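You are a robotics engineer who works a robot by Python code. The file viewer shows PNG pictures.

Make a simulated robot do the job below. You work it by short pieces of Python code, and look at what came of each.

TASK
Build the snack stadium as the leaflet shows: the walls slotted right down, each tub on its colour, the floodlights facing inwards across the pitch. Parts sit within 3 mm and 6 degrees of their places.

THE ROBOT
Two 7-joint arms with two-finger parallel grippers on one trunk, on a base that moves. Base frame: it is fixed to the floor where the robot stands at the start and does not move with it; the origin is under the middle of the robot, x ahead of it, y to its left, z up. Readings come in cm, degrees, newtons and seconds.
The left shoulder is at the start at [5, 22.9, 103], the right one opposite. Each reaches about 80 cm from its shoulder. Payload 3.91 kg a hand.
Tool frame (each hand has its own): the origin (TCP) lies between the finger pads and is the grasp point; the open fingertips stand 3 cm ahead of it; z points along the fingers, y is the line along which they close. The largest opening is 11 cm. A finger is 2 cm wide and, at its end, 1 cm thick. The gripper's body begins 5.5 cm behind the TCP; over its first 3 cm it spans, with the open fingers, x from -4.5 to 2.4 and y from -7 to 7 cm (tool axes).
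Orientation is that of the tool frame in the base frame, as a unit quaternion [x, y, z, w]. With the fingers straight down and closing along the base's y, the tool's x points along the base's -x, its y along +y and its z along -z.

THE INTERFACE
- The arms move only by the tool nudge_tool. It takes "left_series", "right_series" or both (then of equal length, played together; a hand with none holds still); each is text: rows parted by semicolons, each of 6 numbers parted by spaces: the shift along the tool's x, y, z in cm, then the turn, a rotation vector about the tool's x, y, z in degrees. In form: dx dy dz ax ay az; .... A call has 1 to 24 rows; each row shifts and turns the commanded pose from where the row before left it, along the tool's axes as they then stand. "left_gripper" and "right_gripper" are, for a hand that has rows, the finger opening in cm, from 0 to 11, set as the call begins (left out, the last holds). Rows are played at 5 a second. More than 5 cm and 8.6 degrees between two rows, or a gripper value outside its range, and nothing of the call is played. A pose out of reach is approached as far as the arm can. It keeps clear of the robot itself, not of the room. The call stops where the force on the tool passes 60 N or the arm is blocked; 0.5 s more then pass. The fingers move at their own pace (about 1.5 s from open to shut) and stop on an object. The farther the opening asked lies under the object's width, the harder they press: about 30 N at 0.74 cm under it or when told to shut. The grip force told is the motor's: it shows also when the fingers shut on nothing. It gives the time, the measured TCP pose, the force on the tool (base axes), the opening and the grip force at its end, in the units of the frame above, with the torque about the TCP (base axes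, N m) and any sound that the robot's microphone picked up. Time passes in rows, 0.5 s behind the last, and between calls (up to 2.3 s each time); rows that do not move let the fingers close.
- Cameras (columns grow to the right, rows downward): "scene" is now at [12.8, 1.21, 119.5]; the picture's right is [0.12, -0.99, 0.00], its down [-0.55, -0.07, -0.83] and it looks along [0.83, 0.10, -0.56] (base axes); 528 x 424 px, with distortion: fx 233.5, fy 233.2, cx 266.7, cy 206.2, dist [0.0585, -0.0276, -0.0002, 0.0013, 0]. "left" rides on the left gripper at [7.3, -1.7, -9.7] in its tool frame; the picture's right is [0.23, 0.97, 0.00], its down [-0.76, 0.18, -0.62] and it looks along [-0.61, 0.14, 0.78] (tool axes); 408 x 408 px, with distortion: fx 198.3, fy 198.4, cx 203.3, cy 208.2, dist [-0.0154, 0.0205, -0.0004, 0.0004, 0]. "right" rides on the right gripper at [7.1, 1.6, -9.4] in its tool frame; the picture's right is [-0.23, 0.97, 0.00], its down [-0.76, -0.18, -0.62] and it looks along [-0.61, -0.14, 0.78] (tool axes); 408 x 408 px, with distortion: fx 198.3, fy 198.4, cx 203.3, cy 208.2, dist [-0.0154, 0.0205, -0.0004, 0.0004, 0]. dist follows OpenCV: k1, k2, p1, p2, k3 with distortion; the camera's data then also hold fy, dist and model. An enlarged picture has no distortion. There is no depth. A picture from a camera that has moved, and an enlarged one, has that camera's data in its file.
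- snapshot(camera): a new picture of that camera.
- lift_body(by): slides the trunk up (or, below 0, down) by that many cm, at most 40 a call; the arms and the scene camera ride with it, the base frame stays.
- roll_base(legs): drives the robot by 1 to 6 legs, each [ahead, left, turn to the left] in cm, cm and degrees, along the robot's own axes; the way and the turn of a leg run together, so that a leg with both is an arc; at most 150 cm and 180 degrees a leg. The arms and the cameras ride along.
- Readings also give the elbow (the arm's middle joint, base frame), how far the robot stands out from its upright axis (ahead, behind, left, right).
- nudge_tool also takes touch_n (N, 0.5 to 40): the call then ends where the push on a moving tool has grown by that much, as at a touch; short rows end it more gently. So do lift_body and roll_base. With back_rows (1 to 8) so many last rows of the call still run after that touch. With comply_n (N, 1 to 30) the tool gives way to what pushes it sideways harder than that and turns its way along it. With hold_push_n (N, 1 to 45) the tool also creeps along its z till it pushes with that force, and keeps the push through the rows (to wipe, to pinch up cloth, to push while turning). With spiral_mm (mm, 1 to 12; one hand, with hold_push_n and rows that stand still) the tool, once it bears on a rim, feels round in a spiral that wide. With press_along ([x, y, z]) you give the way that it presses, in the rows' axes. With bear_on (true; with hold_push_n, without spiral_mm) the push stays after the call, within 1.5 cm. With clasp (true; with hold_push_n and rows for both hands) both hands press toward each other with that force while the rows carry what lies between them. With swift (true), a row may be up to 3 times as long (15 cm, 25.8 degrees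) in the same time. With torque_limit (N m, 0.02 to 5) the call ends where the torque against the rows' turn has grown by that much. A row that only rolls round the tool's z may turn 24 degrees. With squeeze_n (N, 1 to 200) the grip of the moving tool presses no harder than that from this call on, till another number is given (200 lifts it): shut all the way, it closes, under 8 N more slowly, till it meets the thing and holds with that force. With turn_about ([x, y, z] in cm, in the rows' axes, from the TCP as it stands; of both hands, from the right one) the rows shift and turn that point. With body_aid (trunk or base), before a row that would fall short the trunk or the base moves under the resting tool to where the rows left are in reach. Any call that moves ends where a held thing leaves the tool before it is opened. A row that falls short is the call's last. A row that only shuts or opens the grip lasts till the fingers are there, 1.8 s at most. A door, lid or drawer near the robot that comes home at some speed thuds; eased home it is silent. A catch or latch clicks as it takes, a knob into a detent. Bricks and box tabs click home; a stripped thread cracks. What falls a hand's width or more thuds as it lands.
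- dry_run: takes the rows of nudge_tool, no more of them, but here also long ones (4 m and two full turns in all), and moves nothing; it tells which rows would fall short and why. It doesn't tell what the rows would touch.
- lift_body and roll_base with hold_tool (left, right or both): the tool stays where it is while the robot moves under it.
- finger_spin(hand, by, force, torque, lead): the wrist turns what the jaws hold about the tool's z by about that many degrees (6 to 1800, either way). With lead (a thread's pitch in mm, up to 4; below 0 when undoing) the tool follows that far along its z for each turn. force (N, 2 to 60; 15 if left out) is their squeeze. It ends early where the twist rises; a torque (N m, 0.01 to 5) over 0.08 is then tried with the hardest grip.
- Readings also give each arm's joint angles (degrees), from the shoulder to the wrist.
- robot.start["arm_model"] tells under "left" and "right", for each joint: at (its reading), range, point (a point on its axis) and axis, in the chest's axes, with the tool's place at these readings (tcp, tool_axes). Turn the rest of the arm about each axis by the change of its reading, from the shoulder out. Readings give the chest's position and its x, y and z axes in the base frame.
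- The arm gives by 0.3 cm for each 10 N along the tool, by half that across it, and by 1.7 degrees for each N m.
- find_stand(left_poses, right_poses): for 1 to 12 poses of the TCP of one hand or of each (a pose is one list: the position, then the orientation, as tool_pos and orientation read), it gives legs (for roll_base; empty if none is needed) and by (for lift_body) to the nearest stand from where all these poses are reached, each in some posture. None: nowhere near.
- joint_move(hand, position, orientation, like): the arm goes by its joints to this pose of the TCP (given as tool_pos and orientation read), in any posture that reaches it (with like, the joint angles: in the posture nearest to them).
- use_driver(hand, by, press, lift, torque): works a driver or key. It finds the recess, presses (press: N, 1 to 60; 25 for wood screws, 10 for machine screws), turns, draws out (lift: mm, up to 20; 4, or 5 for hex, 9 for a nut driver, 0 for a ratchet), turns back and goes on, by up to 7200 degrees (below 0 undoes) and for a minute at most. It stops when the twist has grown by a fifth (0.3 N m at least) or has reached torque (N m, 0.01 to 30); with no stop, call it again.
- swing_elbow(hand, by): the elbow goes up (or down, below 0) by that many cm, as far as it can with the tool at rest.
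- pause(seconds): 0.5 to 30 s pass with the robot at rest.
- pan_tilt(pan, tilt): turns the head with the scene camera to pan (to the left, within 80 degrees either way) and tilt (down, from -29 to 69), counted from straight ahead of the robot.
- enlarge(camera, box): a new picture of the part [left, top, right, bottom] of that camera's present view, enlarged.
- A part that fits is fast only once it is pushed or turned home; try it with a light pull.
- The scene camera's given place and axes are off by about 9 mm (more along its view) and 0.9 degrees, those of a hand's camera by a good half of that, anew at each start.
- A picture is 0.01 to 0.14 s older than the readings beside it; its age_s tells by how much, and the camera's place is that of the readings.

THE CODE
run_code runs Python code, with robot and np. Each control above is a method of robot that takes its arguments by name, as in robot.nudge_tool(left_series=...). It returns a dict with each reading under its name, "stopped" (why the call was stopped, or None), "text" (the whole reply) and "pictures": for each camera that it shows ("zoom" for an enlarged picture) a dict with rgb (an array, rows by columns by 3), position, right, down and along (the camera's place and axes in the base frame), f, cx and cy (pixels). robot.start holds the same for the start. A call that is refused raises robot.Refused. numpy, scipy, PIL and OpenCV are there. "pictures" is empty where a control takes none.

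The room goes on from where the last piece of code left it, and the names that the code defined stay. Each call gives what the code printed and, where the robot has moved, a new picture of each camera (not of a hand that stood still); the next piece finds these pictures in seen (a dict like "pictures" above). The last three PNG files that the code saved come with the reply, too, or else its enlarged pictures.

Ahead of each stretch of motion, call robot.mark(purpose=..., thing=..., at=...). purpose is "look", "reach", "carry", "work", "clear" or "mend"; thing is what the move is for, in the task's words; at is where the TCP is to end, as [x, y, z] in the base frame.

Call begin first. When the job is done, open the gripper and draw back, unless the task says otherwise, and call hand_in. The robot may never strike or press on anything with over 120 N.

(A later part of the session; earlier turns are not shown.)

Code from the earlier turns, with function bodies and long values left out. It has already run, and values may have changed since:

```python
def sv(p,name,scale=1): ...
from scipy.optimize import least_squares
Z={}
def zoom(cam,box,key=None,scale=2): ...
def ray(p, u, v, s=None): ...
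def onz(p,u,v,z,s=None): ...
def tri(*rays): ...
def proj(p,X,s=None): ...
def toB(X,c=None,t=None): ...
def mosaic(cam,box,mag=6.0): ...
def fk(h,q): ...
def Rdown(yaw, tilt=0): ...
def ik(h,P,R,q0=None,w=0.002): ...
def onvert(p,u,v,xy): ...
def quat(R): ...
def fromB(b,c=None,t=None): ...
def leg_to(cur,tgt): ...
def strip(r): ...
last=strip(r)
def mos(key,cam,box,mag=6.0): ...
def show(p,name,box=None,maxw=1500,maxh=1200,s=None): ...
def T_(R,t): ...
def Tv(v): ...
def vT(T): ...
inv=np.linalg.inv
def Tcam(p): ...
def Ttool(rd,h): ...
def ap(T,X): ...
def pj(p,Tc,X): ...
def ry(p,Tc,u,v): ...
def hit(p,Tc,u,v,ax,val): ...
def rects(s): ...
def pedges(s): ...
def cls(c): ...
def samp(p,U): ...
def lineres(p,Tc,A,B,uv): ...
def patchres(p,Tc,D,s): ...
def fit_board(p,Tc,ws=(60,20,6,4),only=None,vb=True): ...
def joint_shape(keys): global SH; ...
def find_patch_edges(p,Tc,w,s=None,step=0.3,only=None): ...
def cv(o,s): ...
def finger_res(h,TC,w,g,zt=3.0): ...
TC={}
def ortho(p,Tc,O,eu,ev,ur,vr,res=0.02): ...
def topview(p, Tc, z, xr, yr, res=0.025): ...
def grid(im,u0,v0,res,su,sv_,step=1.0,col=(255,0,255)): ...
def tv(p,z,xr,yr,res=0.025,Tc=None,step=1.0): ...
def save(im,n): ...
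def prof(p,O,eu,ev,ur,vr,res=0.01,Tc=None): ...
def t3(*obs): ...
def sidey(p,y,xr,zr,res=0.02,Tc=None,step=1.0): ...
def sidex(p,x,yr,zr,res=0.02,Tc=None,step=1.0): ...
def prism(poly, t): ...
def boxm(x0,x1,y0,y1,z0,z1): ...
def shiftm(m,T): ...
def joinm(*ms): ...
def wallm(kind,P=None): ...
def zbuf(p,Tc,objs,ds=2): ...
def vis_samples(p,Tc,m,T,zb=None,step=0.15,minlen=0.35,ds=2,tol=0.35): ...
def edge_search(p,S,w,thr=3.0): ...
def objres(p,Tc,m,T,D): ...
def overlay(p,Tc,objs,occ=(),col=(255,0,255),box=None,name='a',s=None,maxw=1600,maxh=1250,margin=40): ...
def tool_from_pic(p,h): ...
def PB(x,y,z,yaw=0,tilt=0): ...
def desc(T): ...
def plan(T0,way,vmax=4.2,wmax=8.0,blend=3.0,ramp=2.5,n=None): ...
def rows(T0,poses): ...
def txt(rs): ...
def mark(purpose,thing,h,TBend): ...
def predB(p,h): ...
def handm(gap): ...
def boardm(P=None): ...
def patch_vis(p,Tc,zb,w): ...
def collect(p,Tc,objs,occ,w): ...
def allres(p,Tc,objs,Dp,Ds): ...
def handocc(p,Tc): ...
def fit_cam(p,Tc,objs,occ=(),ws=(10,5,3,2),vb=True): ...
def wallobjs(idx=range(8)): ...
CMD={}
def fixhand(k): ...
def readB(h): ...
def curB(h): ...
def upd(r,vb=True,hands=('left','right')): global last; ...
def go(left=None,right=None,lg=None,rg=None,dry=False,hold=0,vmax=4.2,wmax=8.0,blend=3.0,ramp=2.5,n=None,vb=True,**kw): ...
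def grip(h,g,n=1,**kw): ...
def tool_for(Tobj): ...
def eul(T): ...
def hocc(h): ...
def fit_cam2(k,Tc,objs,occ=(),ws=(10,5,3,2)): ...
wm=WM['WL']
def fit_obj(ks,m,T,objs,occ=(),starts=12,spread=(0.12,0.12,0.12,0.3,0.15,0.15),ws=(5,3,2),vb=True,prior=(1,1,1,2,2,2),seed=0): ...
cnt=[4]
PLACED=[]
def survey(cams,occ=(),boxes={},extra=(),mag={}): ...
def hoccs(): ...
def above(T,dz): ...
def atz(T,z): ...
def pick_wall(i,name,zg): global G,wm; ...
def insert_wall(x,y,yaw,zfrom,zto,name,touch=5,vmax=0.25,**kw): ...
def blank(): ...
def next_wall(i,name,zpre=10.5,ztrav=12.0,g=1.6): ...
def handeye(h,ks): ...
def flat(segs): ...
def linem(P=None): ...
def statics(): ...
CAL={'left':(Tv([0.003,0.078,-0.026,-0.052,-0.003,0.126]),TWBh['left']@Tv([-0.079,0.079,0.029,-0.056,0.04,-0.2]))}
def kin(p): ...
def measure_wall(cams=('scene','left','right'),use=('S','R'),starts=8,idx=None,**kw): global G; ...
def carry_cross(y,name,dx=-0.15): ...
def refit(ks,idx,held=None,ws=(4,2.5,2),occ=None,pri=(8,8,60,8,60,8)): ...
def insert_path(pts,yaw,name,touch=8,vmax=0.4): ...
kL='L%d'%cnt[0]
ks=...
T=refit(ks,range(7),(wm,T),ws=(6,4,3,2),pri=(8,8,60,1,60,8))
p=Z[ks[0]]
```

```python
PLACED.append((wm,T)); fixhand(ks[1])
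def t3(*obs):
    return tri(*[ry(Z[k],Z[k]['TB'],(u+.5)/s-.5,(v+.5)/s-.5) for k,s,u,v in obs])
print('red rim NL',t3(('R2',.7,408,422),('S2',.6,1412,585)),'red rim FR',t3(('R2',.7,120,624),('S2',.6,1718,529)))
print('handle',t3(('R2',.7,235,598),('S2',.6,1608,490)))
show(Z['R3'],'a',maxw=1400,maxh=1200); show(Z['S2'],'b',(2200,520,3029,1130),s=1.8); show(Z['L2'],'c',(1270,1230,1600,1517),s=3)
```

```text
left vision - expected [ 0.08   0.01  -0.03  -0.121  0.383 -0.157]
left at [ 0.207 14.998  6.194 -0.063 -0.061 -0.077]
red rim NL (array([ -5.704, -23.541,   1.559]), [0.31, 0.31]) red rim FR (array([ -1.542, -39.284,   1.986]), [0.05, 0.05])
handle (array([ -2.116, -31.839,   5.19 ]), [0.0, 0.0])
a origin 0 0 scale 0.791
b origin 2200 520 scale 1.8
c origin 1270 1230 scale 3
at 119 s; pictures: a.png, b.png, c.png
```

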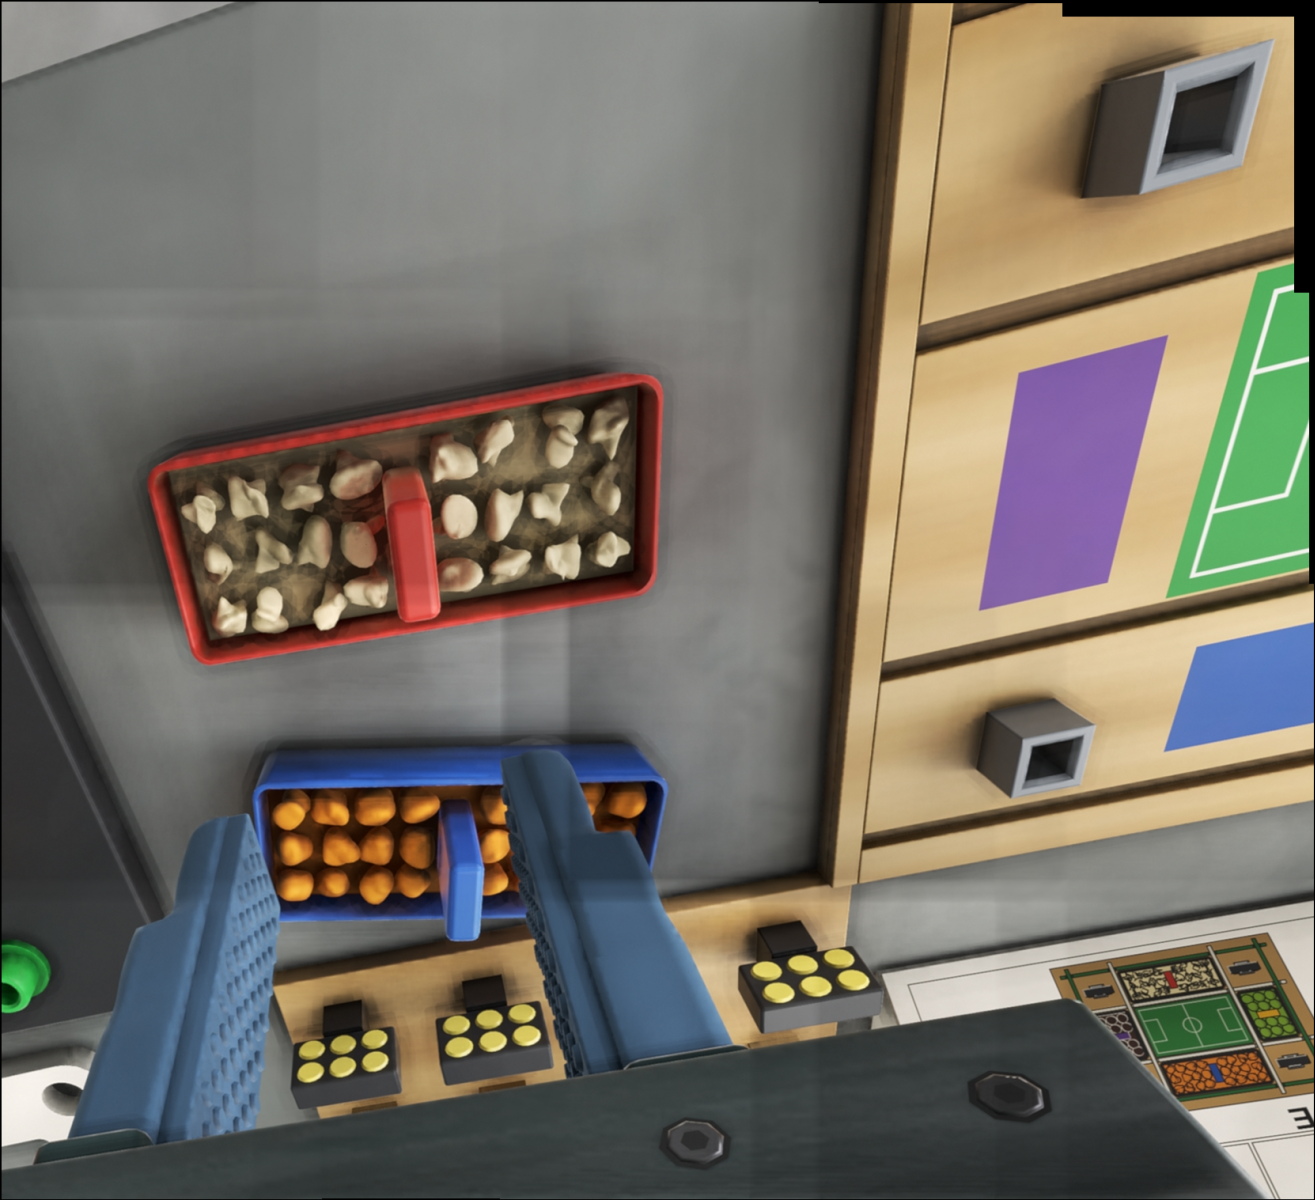

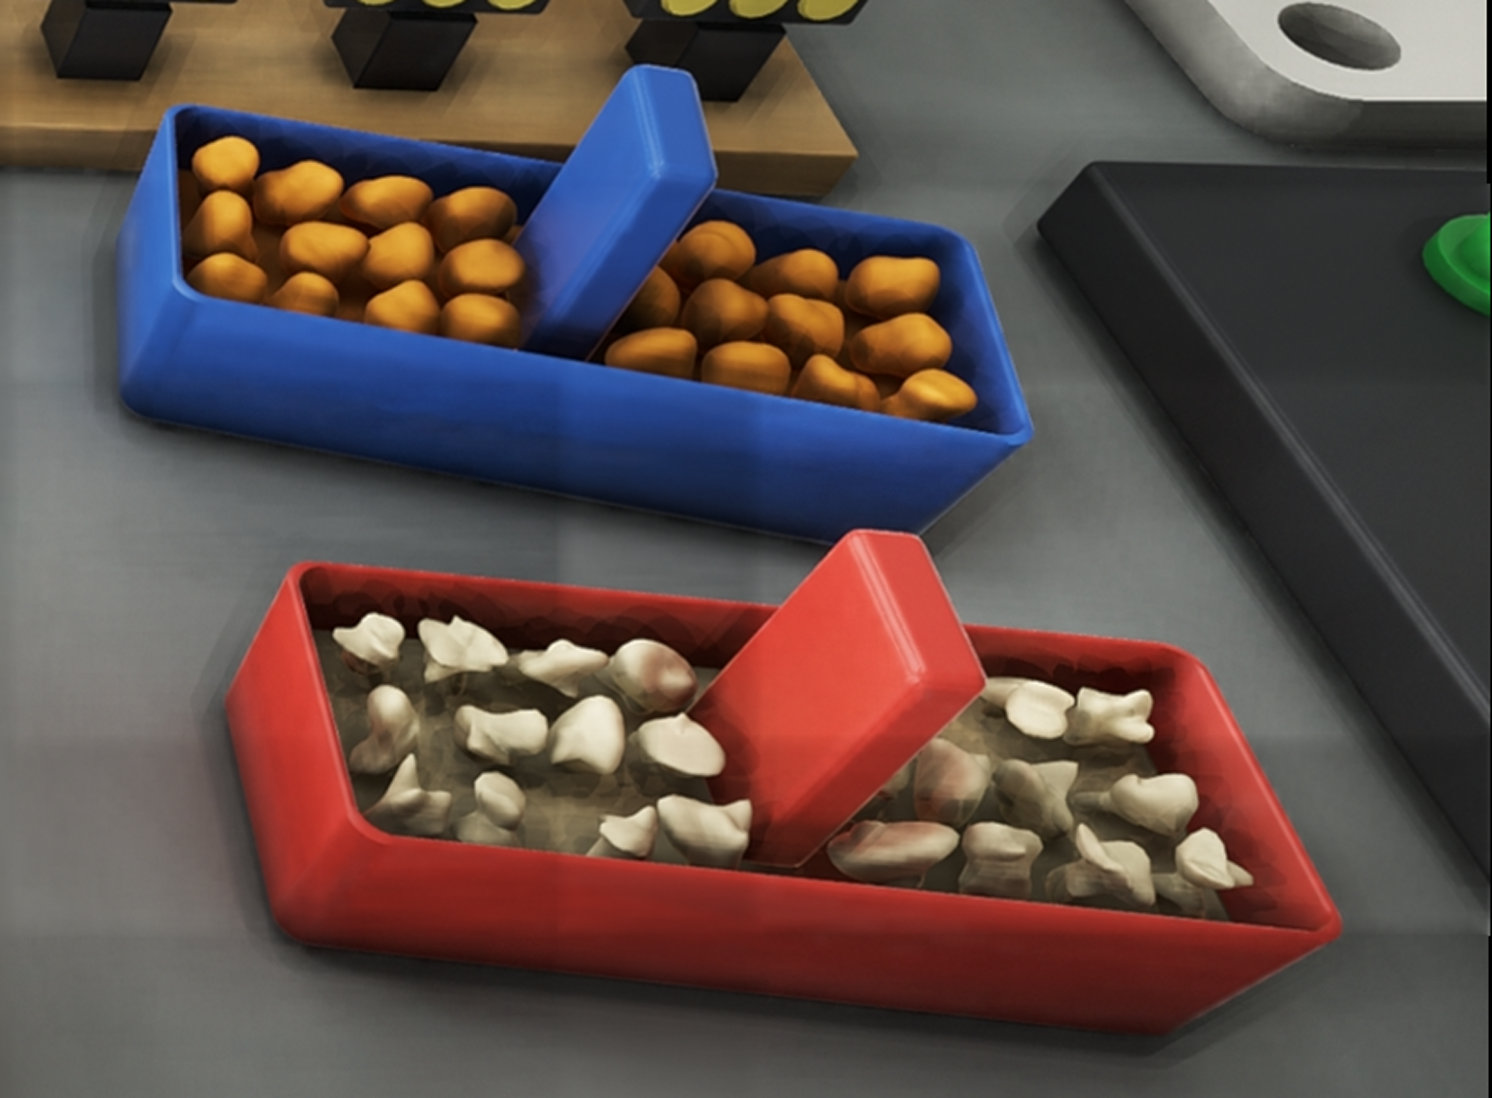

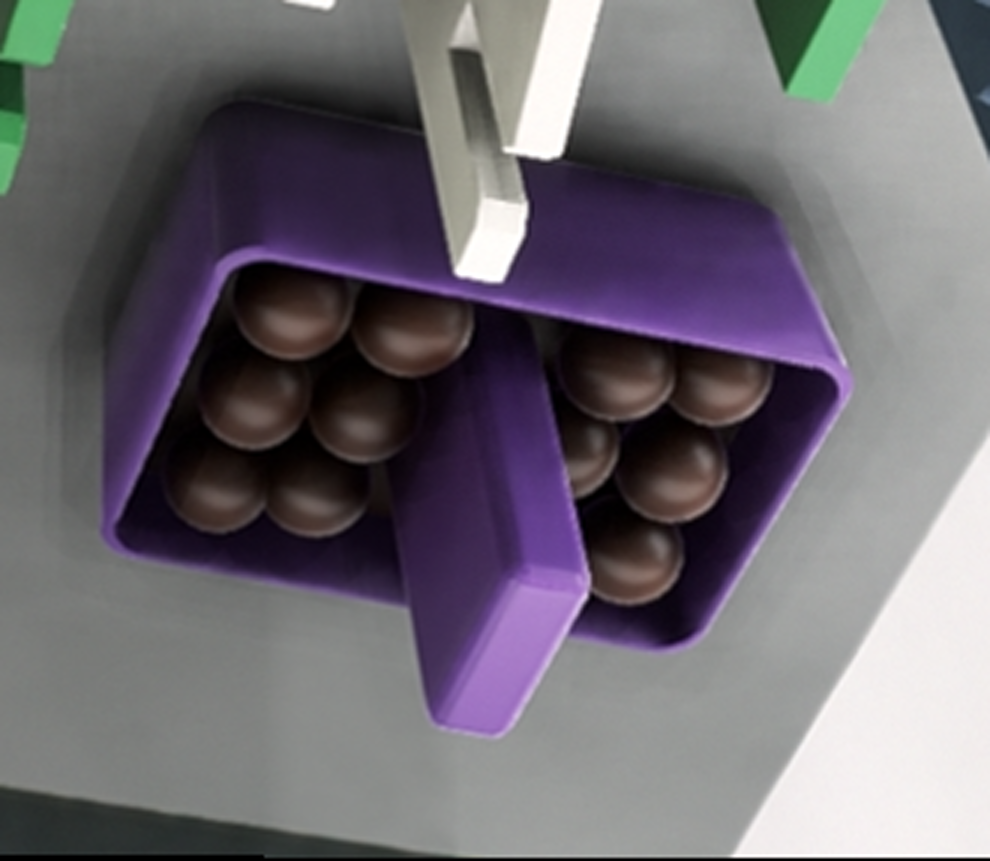

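```python
TP=dict(a=2.95,bL=7.45,bS=4.45,h=3.4,tp=0.25,wt=0.17,hx=1.5,hy=0.5,hz=6.7)
def tubm(kind,P=None):
    g=dict(TP); g.update(P or {}); a=g['a']; b=g['b'+kind]; h=g['h']; t=g['tp']; w=g['wt']; r=0.6
    top=np.array([[a,b,h],[-a,b,h],[-a,-b,h],[a,-b,h]]); sg=np.sign(top)*[1,1,0]
    bot=top-sg*t; bot[:,2]=0; inn=top-sg*w; up=np.array([0,0,1.])
    faces=[(bot,-up)];E=[]
    fill=inn.copy(); fill[:,2]=h-0.7; faces.append((fill,up))
    def sh(A,B): d=(B-A)/np.linalg.norm(B-A); return A+d*r,B-d*r
    for i in range(4):
        j=(i+1)%4; d=top[j]-top[i]; o=np.array([d[1],-d[0],0]); o/=np.linalg.norm(o); n=o*h-up*t; n/=np.linalg.norm(n)
        faces+=[(np.array([top[i],top[j],bot[j],bot[i]]),n),(np.array([inn[i],inn[j],fill[j],fill[i]]),-o),(np.array([top[i],top[j],inn[j],inn[i]]),up)]
        E+=[(*sh(top[i],top[j]),n,up),(*sh(inn[i],inn[j]),-o,up),(*sh(bot[i],bot[j]),n,-up)]
    m=dict(faces=faces,E=np.array(E,float)); hd=boxm(-g['hx'],g['hx'],-g['hy'],g['hy'],h-0.4,g['hz'])
    Eh=hd['E']; Eh=Eh[(Eh[:,0,2]>h)|(Eh[:,1,2]>h)].copy()
    # shorten for the rounded corners, and keep the outline edges only
    d=Eh[:,1]-Eh[:,0]; d/=np.linalg.norm(d,axis=1)[:,None]; Eh[:,0]+=d*0.2; Eh[:,1]-=d*0.2; hd['E']=Eh
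    m=joinm(m,hd); m['sil']=np.arange(len(m['E']))>=12
    return m
_vs=vis_samples
def vis_samples(p,Tc,m,T,zb=None,**kw):
    S=_vs(p,Tc,m,T,zb,**kw)
    if 'sil' in m and len(S): S=S[~(m['sil'][S[:,0].astype(int)]&(S[:,5]>0.0))]
    return S
ZT=-1.42
b_=cv((2200,520),1.8); a_=cv((0,0),0.791); c_=cv((1270,1230),3)
def hz(k,uv,z): return hit(Z[k],Z[k]['TB'],*uv,2,z)
def pose_from_corners(C):
    C=np.array(C); c=C.mean(0); d=(C[0]-C[1])+(C[3]-C[2]); yaw=np.degrees(np.arctan2(d[1],d[0]))-90
    print(c,yaw,np.linalg.norm(C[0]-C[1]),np.linalg.norm(C[0]-C[3])); return Tv([c[0],c[1],ZT,0,0,yaw])
TUB={}
TUB['red']=pose_from_corners([hz('R3',a_(*uv),2.0) for uv in [(662,372),(145,465),(197,667),(657,590)]])
TUB['blue']=pose_from_corners([hz('S2',b_(*uv),2.0) for uv in [(175,305),(1040,450),(965,228),(165,100)]])
TUB['purple']=pose_from_corners([hz('L2',c_(*uv),2.0) for uv in [(860,365),(230,240),(100,550),(700,660)]])
TK={'red':'L','blue':'L','purple':'S','yellow':'S'}
mos('S28p','scene',[85,85,173,155]); Z['S28p']['TB']=Z['S28']['TB']; mos('S28t','scene',[325,55,510,250]); Z['S28t']['TB']=Z['S28']['TB']
views={'red':['S2','R2','R3','S0'],'blue':['S2','R2','R3','S0'],'purple':['L2','S2','S0']}
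tk=list(TP)
for w in (10,6,4,3,2):
    DD={}
    for n,kk in views.items():
        for k in kk:
            p=Z[k]; objs=[(tubm(TK[q]),TUB[q]) for q in TUB]+handocc(p,p['TB'])+wallobjs()+([(handm(11),p['TB']@inv(Tcam(p))@Ttool(robot.start,'right'))] if k=='S0' else [])
            DD[n,k]=edge_search(p,vis_samples(p,p['TB'],tubm(TK[n]),TUB[n],zbuf(p,p['TB'],objs)),w)
    def un(x):
        y=x[len(tk):]; return {n:TP[n]+x[j] for j,n in enumerate(tk)},{n:TUB[n]@Tv([y[3*i],y[3*i+1],y[9],0,0,y[3*i+2]]) for i,n in enumerate(views)}
    def f(x):
        P,Ts=un(x); ms={q:tubm(q,P) for q in 'LS'}
        return np.concatenate([objres(Z[k],Z[k]['TB'],ms[TK[n]],Ts[n],D) for (n,k),D in DD.items()]+[x*3])
    s=least_squares(f,np.zeros(len(tk)+10),loss='cauchy',f_scale=max(w/4,.6)); P,Ts=un(s.x); TP.update(P); TUB.update(Ts)
print(np.median(np.abs(s.fun)),{k:round(float(v),3) for k,v in TP.items()})
for n in TUB: print(n,eul(TUB[n]))
TM={q:tubm(q) for q in 'LS'}
overlay(Z['S2'],Z['S2']['TB'],[(TM['L'],TUB[n]) for n in('red','blue')],name='a',maxw=1100);overlay(Z['R3'],Z['R3']['TB'],[(TM['L'],TUB[n]) for n in('red','blue')],name='b',maxw=900,maxh=900);overlay(Z['L2'],Z['L2']['TB'],[(TM['S'],TUB['purple'])],name='c',maxw=800);
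```

```text
[ -3.813 -31.81    2.   ] -4.112121920461277 14.827770106452268 5.8807159357054966
[  7.488 -32.138   2.   ] -11.463605877794677 14.896432744705468 6.155778728944095
[24.746 36.817  2.   ] -1.5196194311316447 8.834643292880521 5.969601482136297
0.3453413929545114 {'a': 2.899, 'bL': 7.389, 'bS': 4.367, 'h': 3.352, 'tp': 0.013, 'wt': 0.0, 'hx': 1.392, 'hy': 0.614, 'hz': 6.727}
red [ -3.691 -31.882  -1.397  -4.157   0.      0.   ]
blue [  7.713 -32.295  -1.397 -11.952   0.      0.   ]
purple [24.898 36.849 -1.397 -1.463  0.     0.   ]
a origin 2222 519 scale 1.455
b origin 154 431 scale 1.1349
c origin 1264 1222 scale 2.4691
at 119 s; pictures: a.png, b.png, c.png
```

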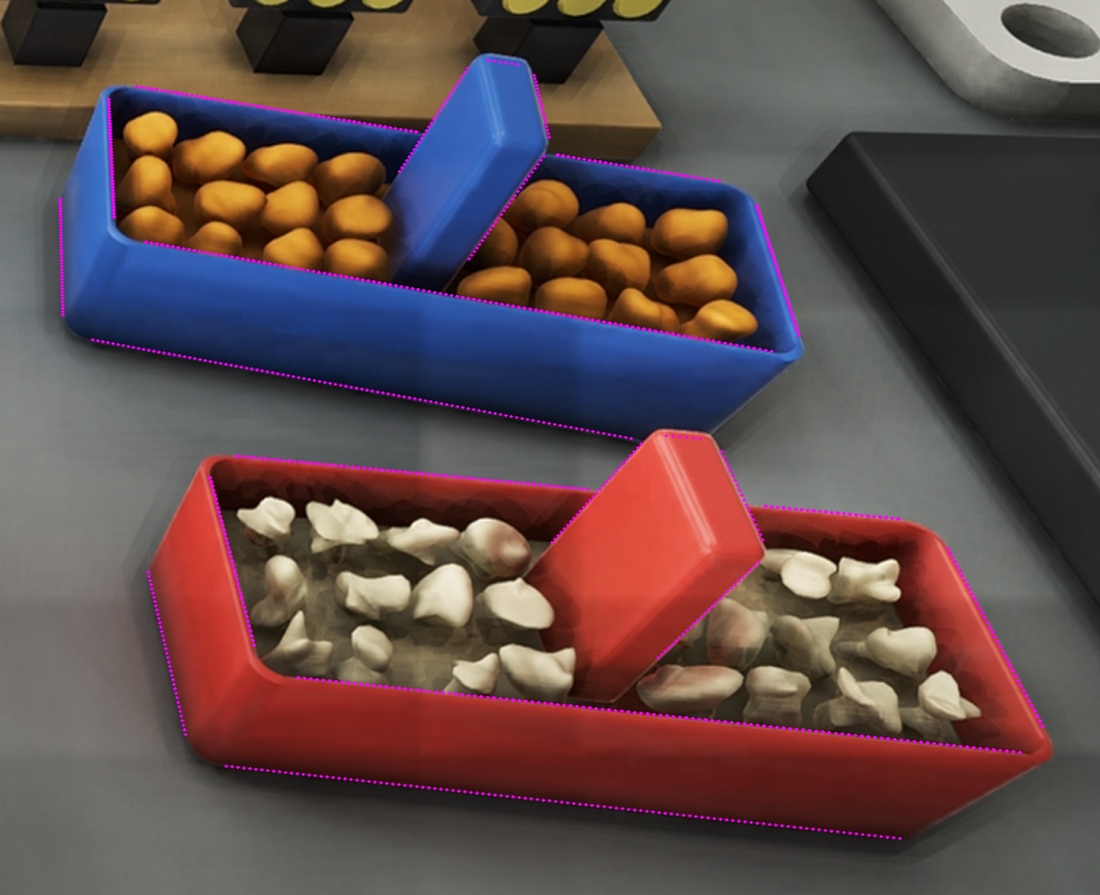

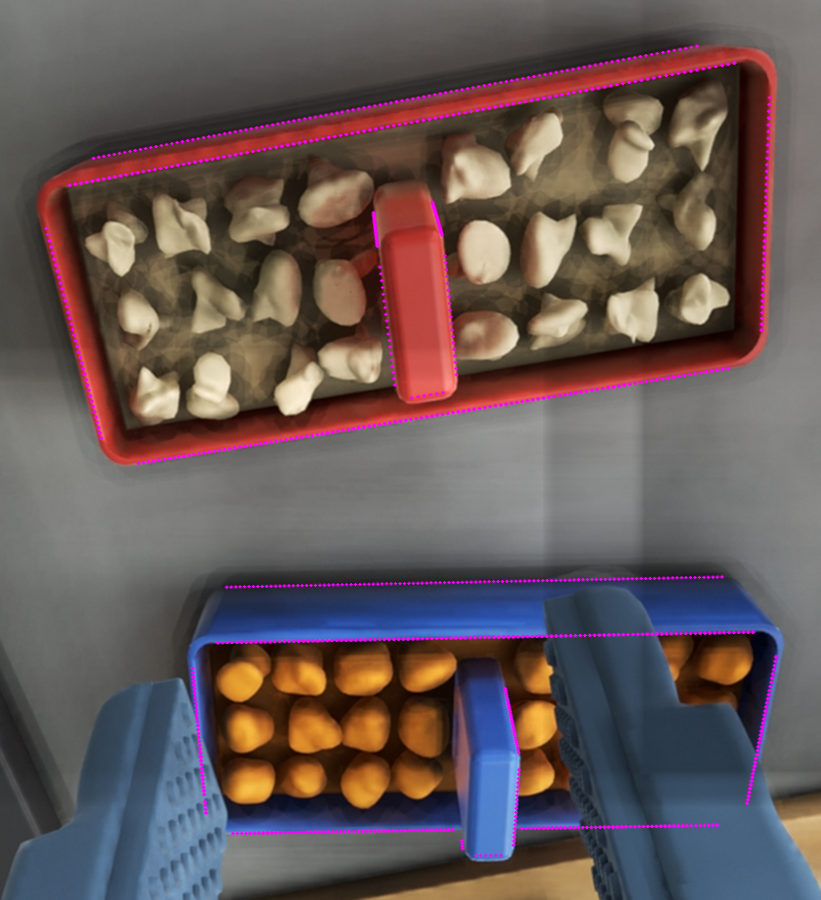

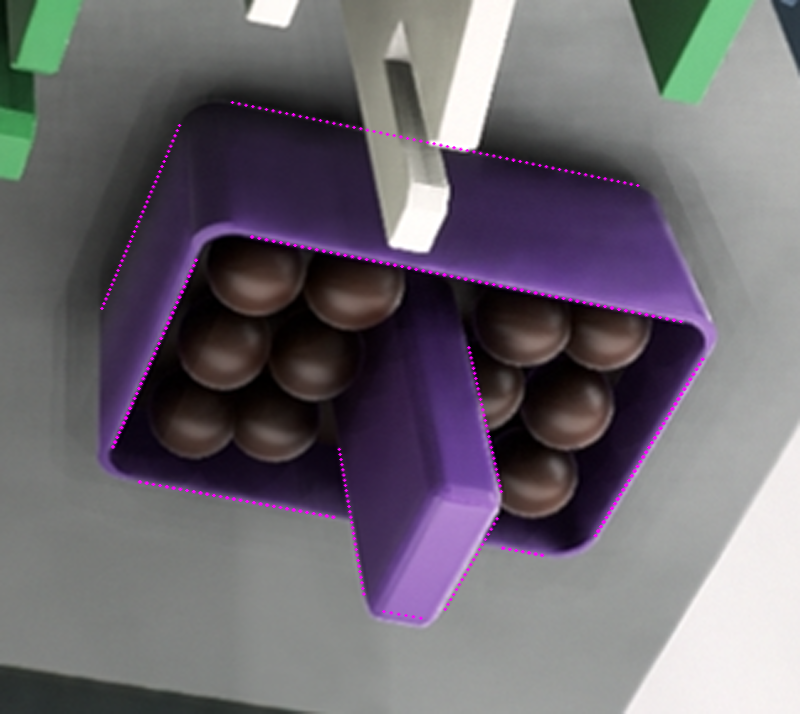

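```python
_tubm=tubm
def tubm(kind,P=None):
    m=_tubm(kind,P); m['sil']=np.ones(len(m['E']),bool); return m
TP.update(a=3.0,bL=7.5,bS=4.5,h=3.25,tp=0.17,wt=0.2,hx=1.45,hy=0.58,hz=6.75)
for w in (5,4,3,2,2):
    DD={}
    for n,kk in views.items():
        for k in kk:
            p=Z[k]; objs=[(tubm(TK[q]),TUB[q]) for q in TUB]+handocc(p,p['TB'])+wallobjs()+([(handm(11),p['TB']@inv(Tcam(p))@Ttool(robot.start,'right'))] if k=='S0' else [])
            DD[n,k]=edge_search(p,vis_samples(p,p['TB'],tubm(TK[n]),TUB[n],zbuf(p,p['TB'],objs)),w)
    s=least_squares(f,np.zeros(len(tk)+10),loss='cauchy',f_scale=max(w/4,.6)); P,Ts=un(s.x); TP.update(P); TUB.update(Ts)
print(np.median(np.abs(s.fun)),{k:round(float(v),3) for k,v in TP.items()})
for n in TUB: print(n,eul(TUB[n]))
TM={q:tubm(q) for q in 'LS'}
overlay(Z['S2'],Z['S2']['TB'],[(TM['L'],TUB[n]) for n in('red','blue')],name='a',maxw=1100);overlay(Z['R3'],Z['R3']['TB'],[(TM['L'],TUB[n]) for n in('red','blue')],name='b',maxw=900,maxh=900)
# yellow tub: rough place from the right camera
show(Z['R2'],'c',(0,1100,700,1517),s=1)
z=zoom('right',[0,245,70,315],'Ry',2.5); Z['Ry']['TB']=Z['R3']['TB']
```

```text
0.283450821036766 {'a': 2.989, 'bL': 7.482, 'bS': 4.469, 'h': 3.392, 'tp': 0.224, 'wt': 0.178, 'hx': 1.511, 'hy': 0.533, 'hz': 6.923}
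red [ -3.769 -31.819  -1.456  -4.165   0.      0.   ]
blue [  7.65  -32.225  -1.456 -11.914   0.      0.   ]
purple [24.817 36.787 -1.456 -1.514  0.     0.   ]
a origin 2224 515 scale 1.4531
b origin 150 446 scale 1.1509
c origin 0 1100 scale 1
at 119 s; pictures: b.png, c.png, Ry.png
```

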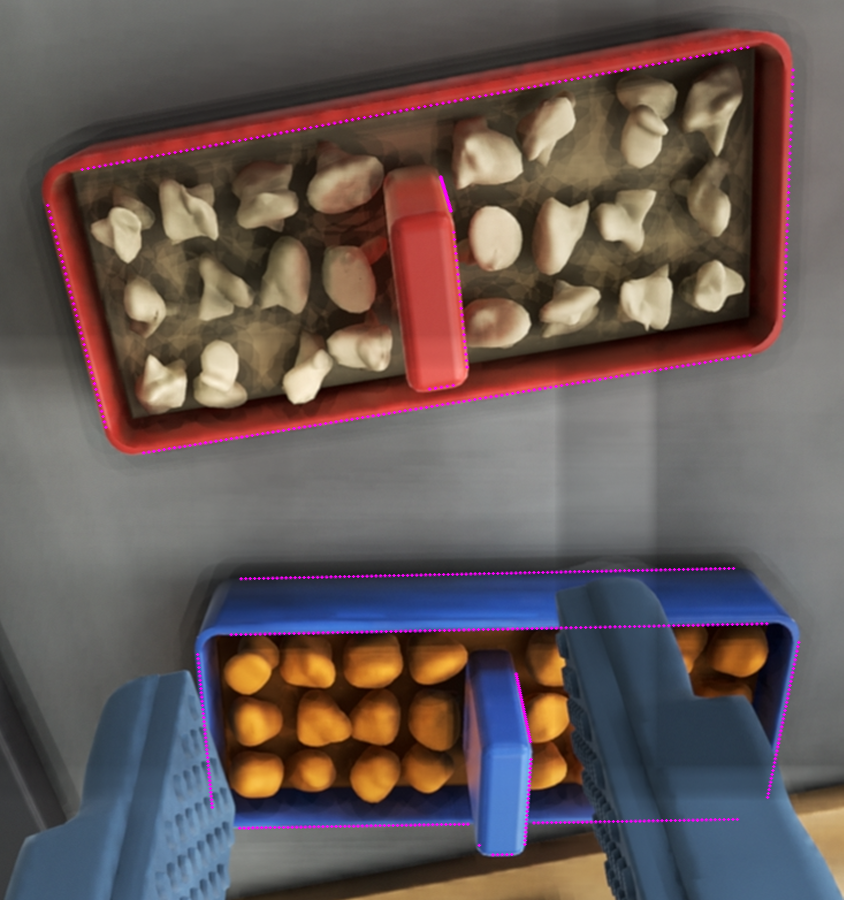

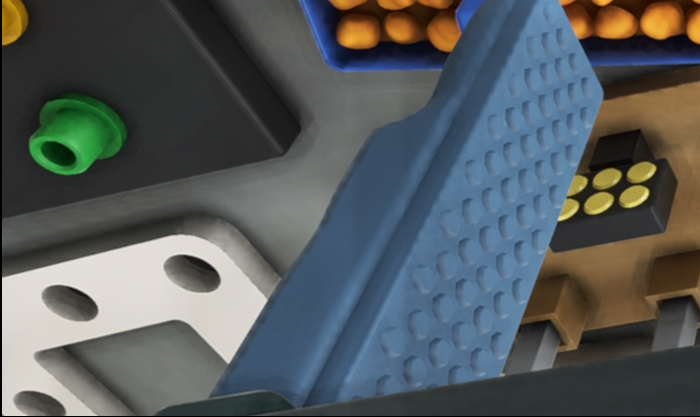

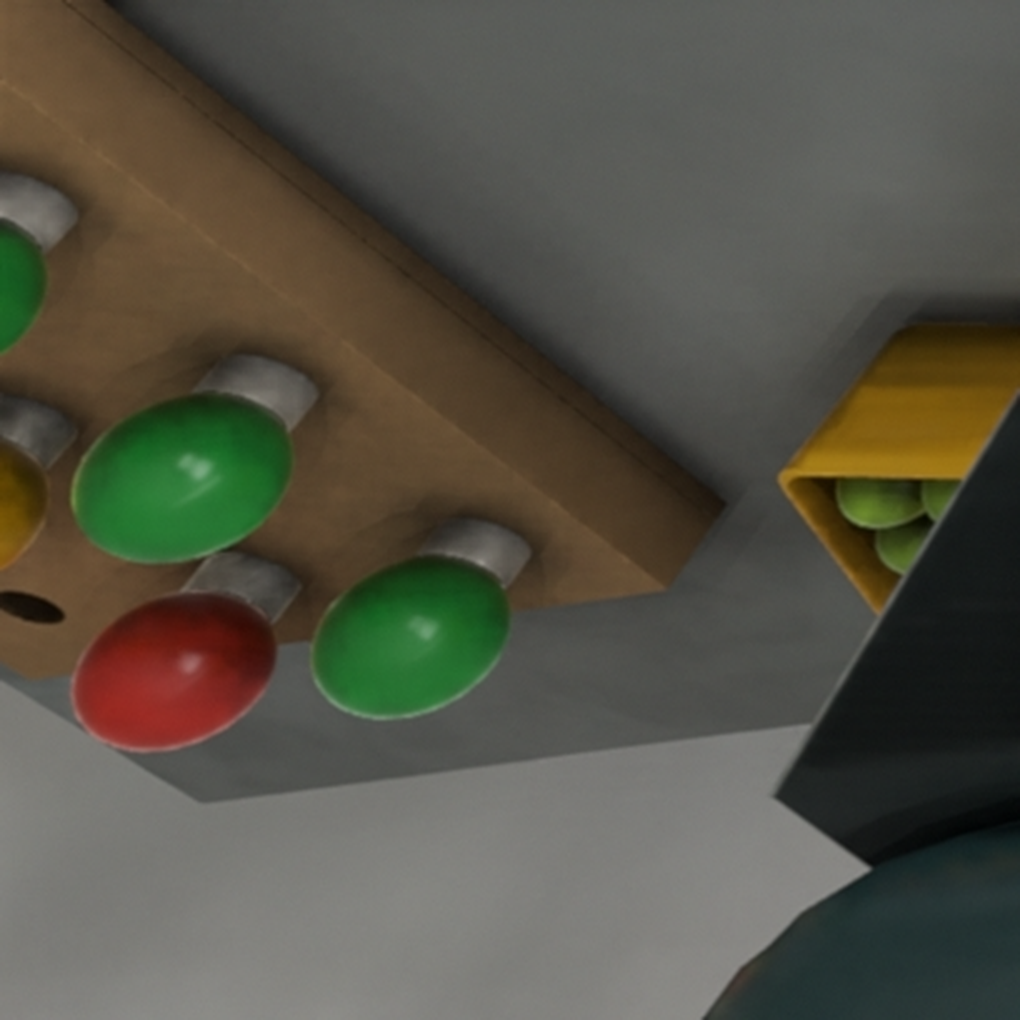

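```python
print('yellow NR corner',hit(Z['Ry'],Z['Ry']['TB'],(780+.5)/2.5-.5,(478+.5)/2.5-.5,2,1.94),hit(Z['Ry'],Z['Ry']['TB'],(980+.5)/2.5-.5,(474+.5)/2.5-.5,2,1.94))
print('table corner',hit(Z['Ry'],Z['Ry']['TB'],(203+.5)/2.5-.5,(802+.5)/2.5-.5,2,-1.45))
TWr=T_(np.array(last['chest axes']).T,last['chest position']); print('chest in B',eul(inv(CAL['left'][1])@TWr))
show(Z['L13'],'a',(900,0,2100,1517),maxh=1100); show(Z['L8'],'b',(900,0,2100,1517),maxh=1100)
save(np.hstack([tv(Z['L13'],-1.5,(-40,-10),(-15,30),res=0.06,step=5),tv(Z['L8'],-1.5,(-40,-10),(-15,30),res=0.06,step=5)]),'c')
```

```text
yellow NR corner [ 26.635 -82.83    1.94 ] [ 27.363 -79.061   1.94 ]
table corner [  39.271 -110.975   -1.45 ]
chest in B [-41.849  -3.216  23.319  -0.428  -0.039   0.056]
a origin 900 0 scale 0.7251
b origin 900 0 scale 0.7251
at 119 s; pictures: a.png, b.png, c.png
```

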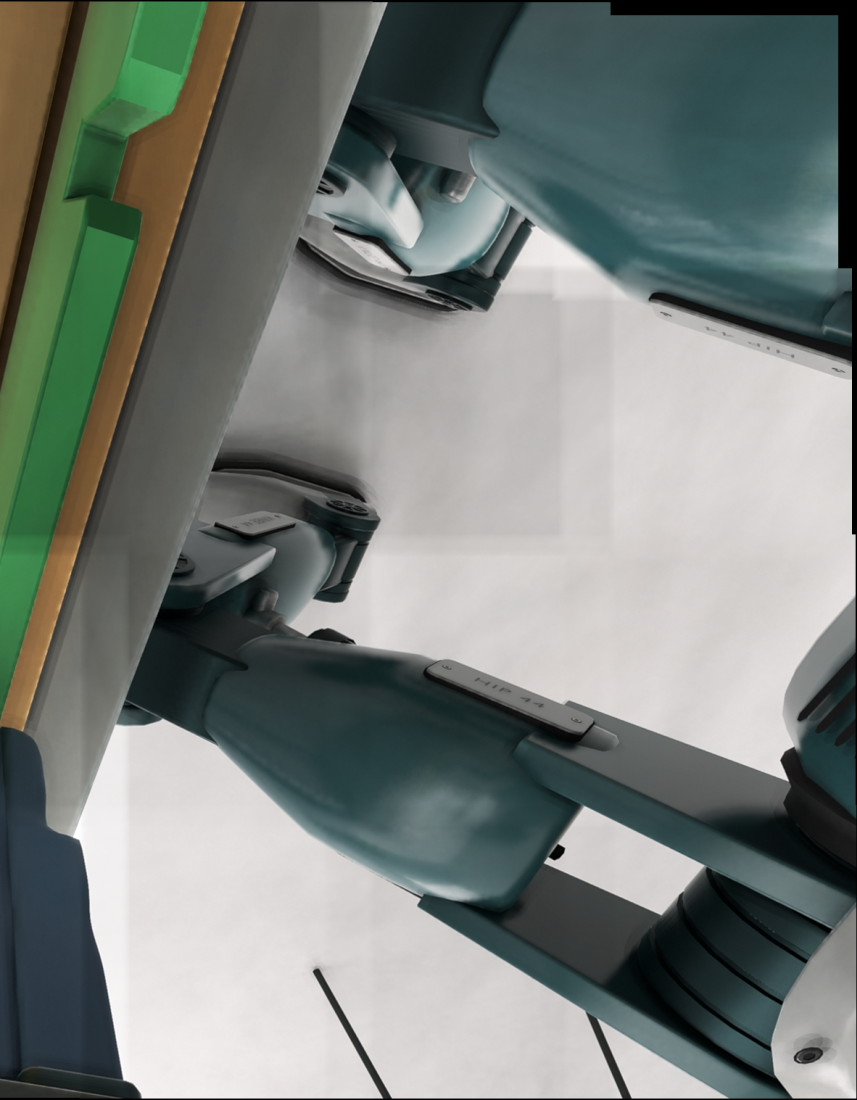

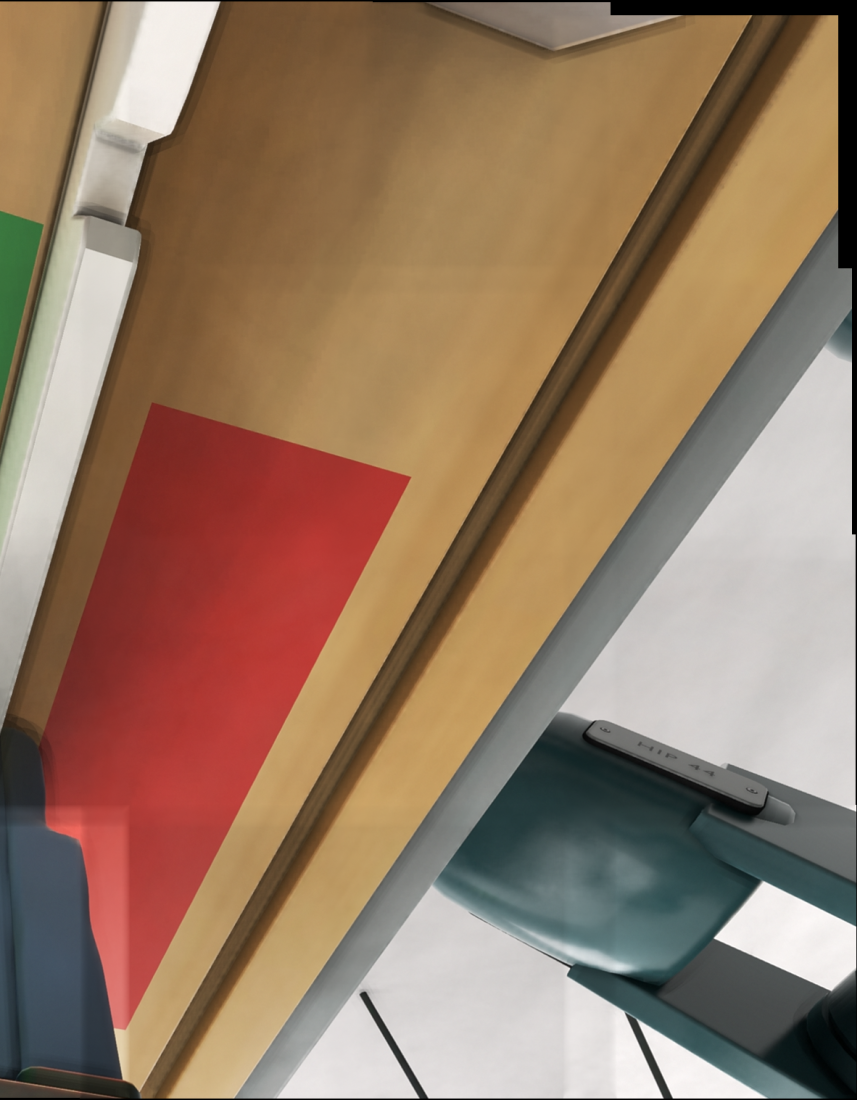

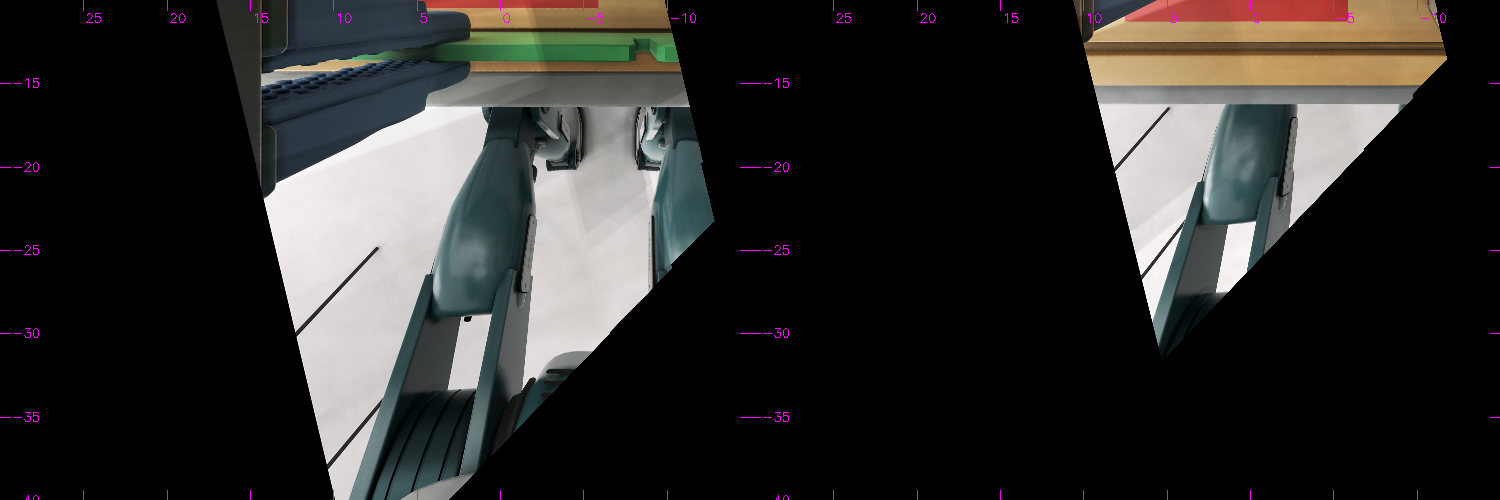

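```python
TWB0=CAL['left'][1]
off=np.array([vT(inv(tool_from_pic(Z[k],'right'))@TWB0@Z[k]['TB']@inv(TC['right'])) for k in ['R2','R3','R4','R5','R8','R11','R17','R24']]); print(off)
CAL['right']=(Tv(off.mean(0)),TWB0)
def snapfix(h,vb=True):
    p=dict(robot.snapshot(camera=h)['pictures'][h]); p['cam']=h; T=kin(p)
    if vb: print(h,'kin',desc(T),'- expected',desc(T)-desc(CMD[h]))
    CMD[h]=T; return T
snapfix('right'); snapfix('left')
mark('clear','second green cross wall','left',CMD['left']); grip('left',1.8)
def over(Tobj,z,dyaw=0):
    e=eul(Tobj); return PB(e[0],e[1],z,e[3]+dyaw)
tg=over(TUB['blue'],9.6); mark('reach','blue tub','right',tg)
r=go(left=[atz(CMD['left'],13),PB(0,31,21)],right=[tg],rg=2.6,blend=2.5)
def look_obj(h,m,T,box,others=(),starts=10,planar=True,name='a',use_static=False):
    cnt[0]+=1; k=h[0].upper()+str(cnt[0]); p=mos(k,h,box); CMD[h]=kin(p); p['TB']=CMD[h]@TC[h]; print(h,'kin',desc(CMD[h]))
    T1=fit_obj([k],m,T,list(others),starts=starts,vb=2,spread=(0.15,0.15,0,0,0,0.5),prior=(1,1,300,300,300,1) if planar else (1,1,1,2,2,2))
    print('was',eul(T)); overlay(p,p['TB'],[(m,T1)],list(others)+handocc(p,p['TB']),name=name,maxw=1100,maxh=800); return T1,k
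T1,k=look_obj('right',TM['L'],TUB['blue'],[30,40,380,250])
```

```text
[[ 0.126  0.046 -0.072  0.06  -0.007 -0.03 ]
 [ 0.001 -0.099 -0.001 -0.073  0.02  -0.08 ]
 [-0.013 -0.094 -0.027 -0.046  0.06  -0.157]
 [-0.003 -0.09  -0.017 -0.063  0.042 -0.151]
 [ 0.058 -0.097  0.004 -0.079 -0.067 -0.121]
 [ 0.017 -0.06  -0.02  -0.021  0.006 -0.122]
 [ 0.027 -0.09  -0.05  -0.044  0.056 -0.088]
 [ 0.054 -0.018 -0.111  0.134 -0.012 -0.07 ]]
right kin [ -3.112 -33.173  22.034   0.168   0.055   0.207] - expected [ 0.098  0.035  0.013  0.111  0.186 -0.063]
left kin [ 0.129 14.898  6.143 -0.01  -0.002 -0.005] - expected [-0.078 -0.1   -0.051  0.053  0.06   0.072]
t 120.0 stopped: None
  left read B [ 0.222 15.005  6.15  -0.229  0.097 -0.13 ] F [0.0, -0.3, -0.4] M [0.01, -0.01, 0.01] gap 1.81 0.0 q [101.2, 47.6, -100.6, 112.4, -83.8, 85.0, -115.8]
t 122.2 stopped: None
  left read B [ 0.147 31.143 21.04  -0.229  0.08  -0.244] F [0.0, 0.3, -0.3] M [0.0, 0.0, 0.05] gap 1.81 0.1 q [115.5, 65.8, -91.5, 100.9, -74.9, 109.1, -142.1]
  right read B [  7.79  -32.186   9.58  -11.92   -0.308  -0.276] F [-0.2, -0.2, -0.9] M [-0.03, 0.02, 0.01] gap 2.62 0.0 q [101.6, 51.8, -97.3, 91.6, -83.1, 91.7, -128.9]
right kin [  7.755 -32.191   9.61  -11.827  -0.335  -0.04 ]
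   ['R29'] 3485 [3485.] [  7.649 -32.238  -1.41  -11.792   0.384   0.248]
   ['R29'] 3452 [3452.] [  7.651 -32.235  -1.419 -11.787   0.404   0.324]
was [  7.65  -32.225  -1.456 -11.914   0.      0.   ]
a origin 548 313 scale 1.0536
at 122 s; pictures: scene, right, left, a.png
```

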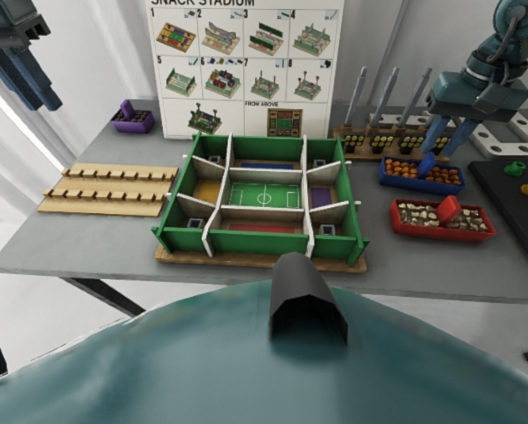

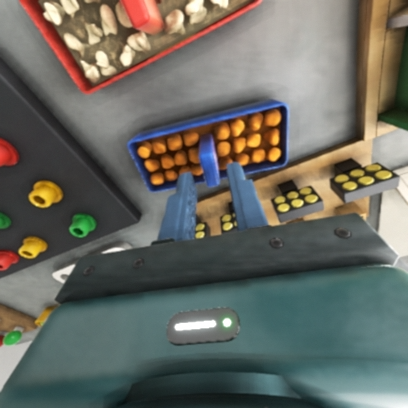

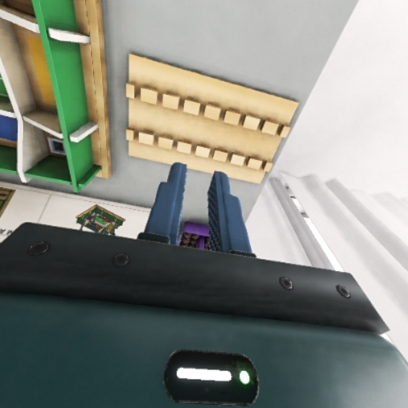

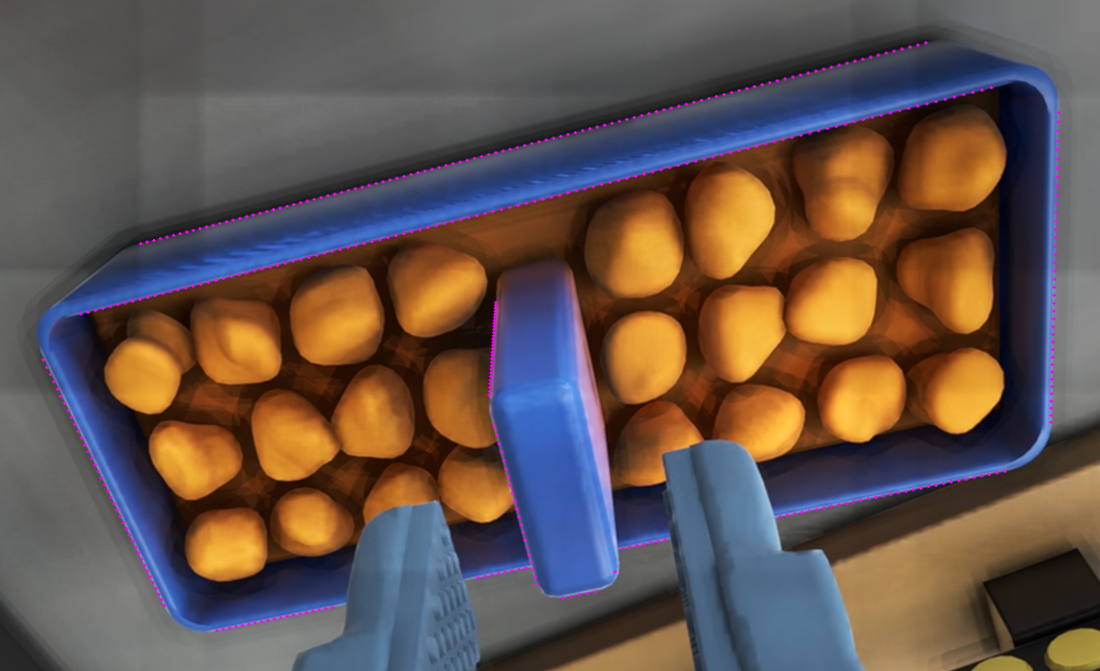

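```python
HELD={}
def pick(h,m,Tobj,z,name,lo,hi,dyaw=0,touch=3,**kw):
    tg=over(Tobj,z,dyaw); mark('reach',name,h,tg)
    r=go(**{h:[tg]},vmax=1.2,touch_n=touch)
    if r['stopped']: return False
    r=grip(h,0,**kw); snapfix(h); HELD[h]=[m,inv(CMD[h])@Tobj]; print('G',eul(HELD[h][1]))
    return lo<r[h+'_finger_gap']<hi
def tf(h,Tobj): return Tobj@inv(HELD[h][1])
def measure(h,cams,boxes={},starts=10,idx=[],spread=(0.12,0.12,0.12,0.3,0.3,0.3),pics=True):
    m,Gh=HELD[h]; snapfix(h)
    ks=survey(cams,[(m,CMD[h]@Gh)]+hoccs(),boxes=boxes); print('pred',eul(CMD[h]@Gh))
    T=fit_obj(ks,m,CMD[h]@Gh,statics(),hoccs(),starts=starts,vb=2,spread=spread)
    T=refit(ks,idx,(m,T),ws=(3,2))
    for k in ks:
        if Z[k]['cam']==h: fixhand(k)
    HELD[h][1]=inv(CMD[h])@T; print('G',eul(HELD[h][1]))
    if pics:
      for k,n in zip(ks,'ab'):
        p=Z[k]; overlay(p,p['TB'],[(m,T)],statics()+([hocc(h)] if p['cam']!=h else handocc(p,p['TB'])),name=n,maxw=1100,maxh=750,margin=120)
    return ks,T
TUB['blue']=Tv([7.65,-32.235,-1.45,0,0,-11.85])
if pick('right',TM['L'],TUB['blue'],5.7,'blue tub',0.8,1.3):
    tg=tf('right',Tv([8.5,0.02,6.6,0,0,0])); zt=tg[2,3]+1.3
    mark('carry','blue tub','right',tg)
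    r=go(right=[atz(CMD['right'],zt+0.5),atz(tg,zt),tg],blend=[1.5,1.3],ramp=3.5,vmax=3.6)
    ks,T=measure('right',['scene','right'],{'scene':[140,80,385,290],'right':[0,0,408,255]})
```

```text
t 124.4 stopped: None
  right read B [  7.658 -32.404   5.71  -12.033   0.136  -0.39 ] F [0.7, -0.1, -0.4] M [-0.02, 0.02, -0.04] gap 2.62 0.1 q [97.5, 52.2, -98.5, 92.2, -85.6, 87.7, -128.8]
t 125.2 stopped: None
  right read B [  7.655 -32.395   5.71  -12.032   0.193  -0.168] F [0.8, 0.8, -0.2] M [0.05, 0.0, 0.03] gap 1.15 30.1 q [97.4, 52.2, -98.5, 92.2, -85.6, 87.7, -128.8]
right kin [  7.822 -32.28    5.779 -11.801   0.18   -0.107] - expected [ 0.172 -0.045  0.079  0.049  0.18  -0.107]
G [   0.155    0.022    7.229 -179.951    0.18  -179.893]
t 128.8 stopped: None
  right read B [ 8.561  0.034 13.45  -0.205  0.244  0.079] F [0.1, -0.2, -0.6] M [0.01, -0.01, 0.01] gap 1.15 29.7 q [102.6, 2.5, -92.4, 65.7, -77.6, 93.5, -116.8]
right kin [ 8.672  0.055 13.623 -0.091  0.129  0.298] - expected [-0.005  0.044 -0.205 -0.14  -0.051  0.404]
S30 cam n 64 5304 med 0.27 shift(B) [ 0.019 -0.019  0.082] rot(B) [0.019 0.018 0.012]
R30 cam n 33 2615 med 0.37 shift(B) [-0.059  0.035 -0.057] rot(B) [-0.109 -0.044 -0.083]
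right vision - expected [-0.053  0.003 -0.049 -0.083 -0.044 -0.109]
right at [ 8.619  0.058 13.575 -0.173  0.084  0.189]
pred [ 8.454  0.105  6.346 -0.223 -0.095  0.295]
   ['S30', 'R30'] 4262 [1160. 3102.] [ 8.64   0.115  6.381 -0.51   0.462 -0.524]
   ['S30', 'R30'] 4236 [1580. 2656.] [ 8.63   0.231  6.427 -0.19   0.39   0.536]
refit med 0.27
 held [ 8.637  0.106  6.39  -0.358  0.528  0.008]
right vision - expected [ 0.006 -0.009 -0.001 -0.     0.03   0.025]
right at [ 8.625  0.05  13.573 -0.174  0.115  0.214]
G [  -0.026    0.029    7.183 -179.814   -0.412  179.794]
a origin 390 56 scale 1.4507
b origin 570 524 scale 0.7874
at 129 s; pictures: scene, right, a.png, b.png
```

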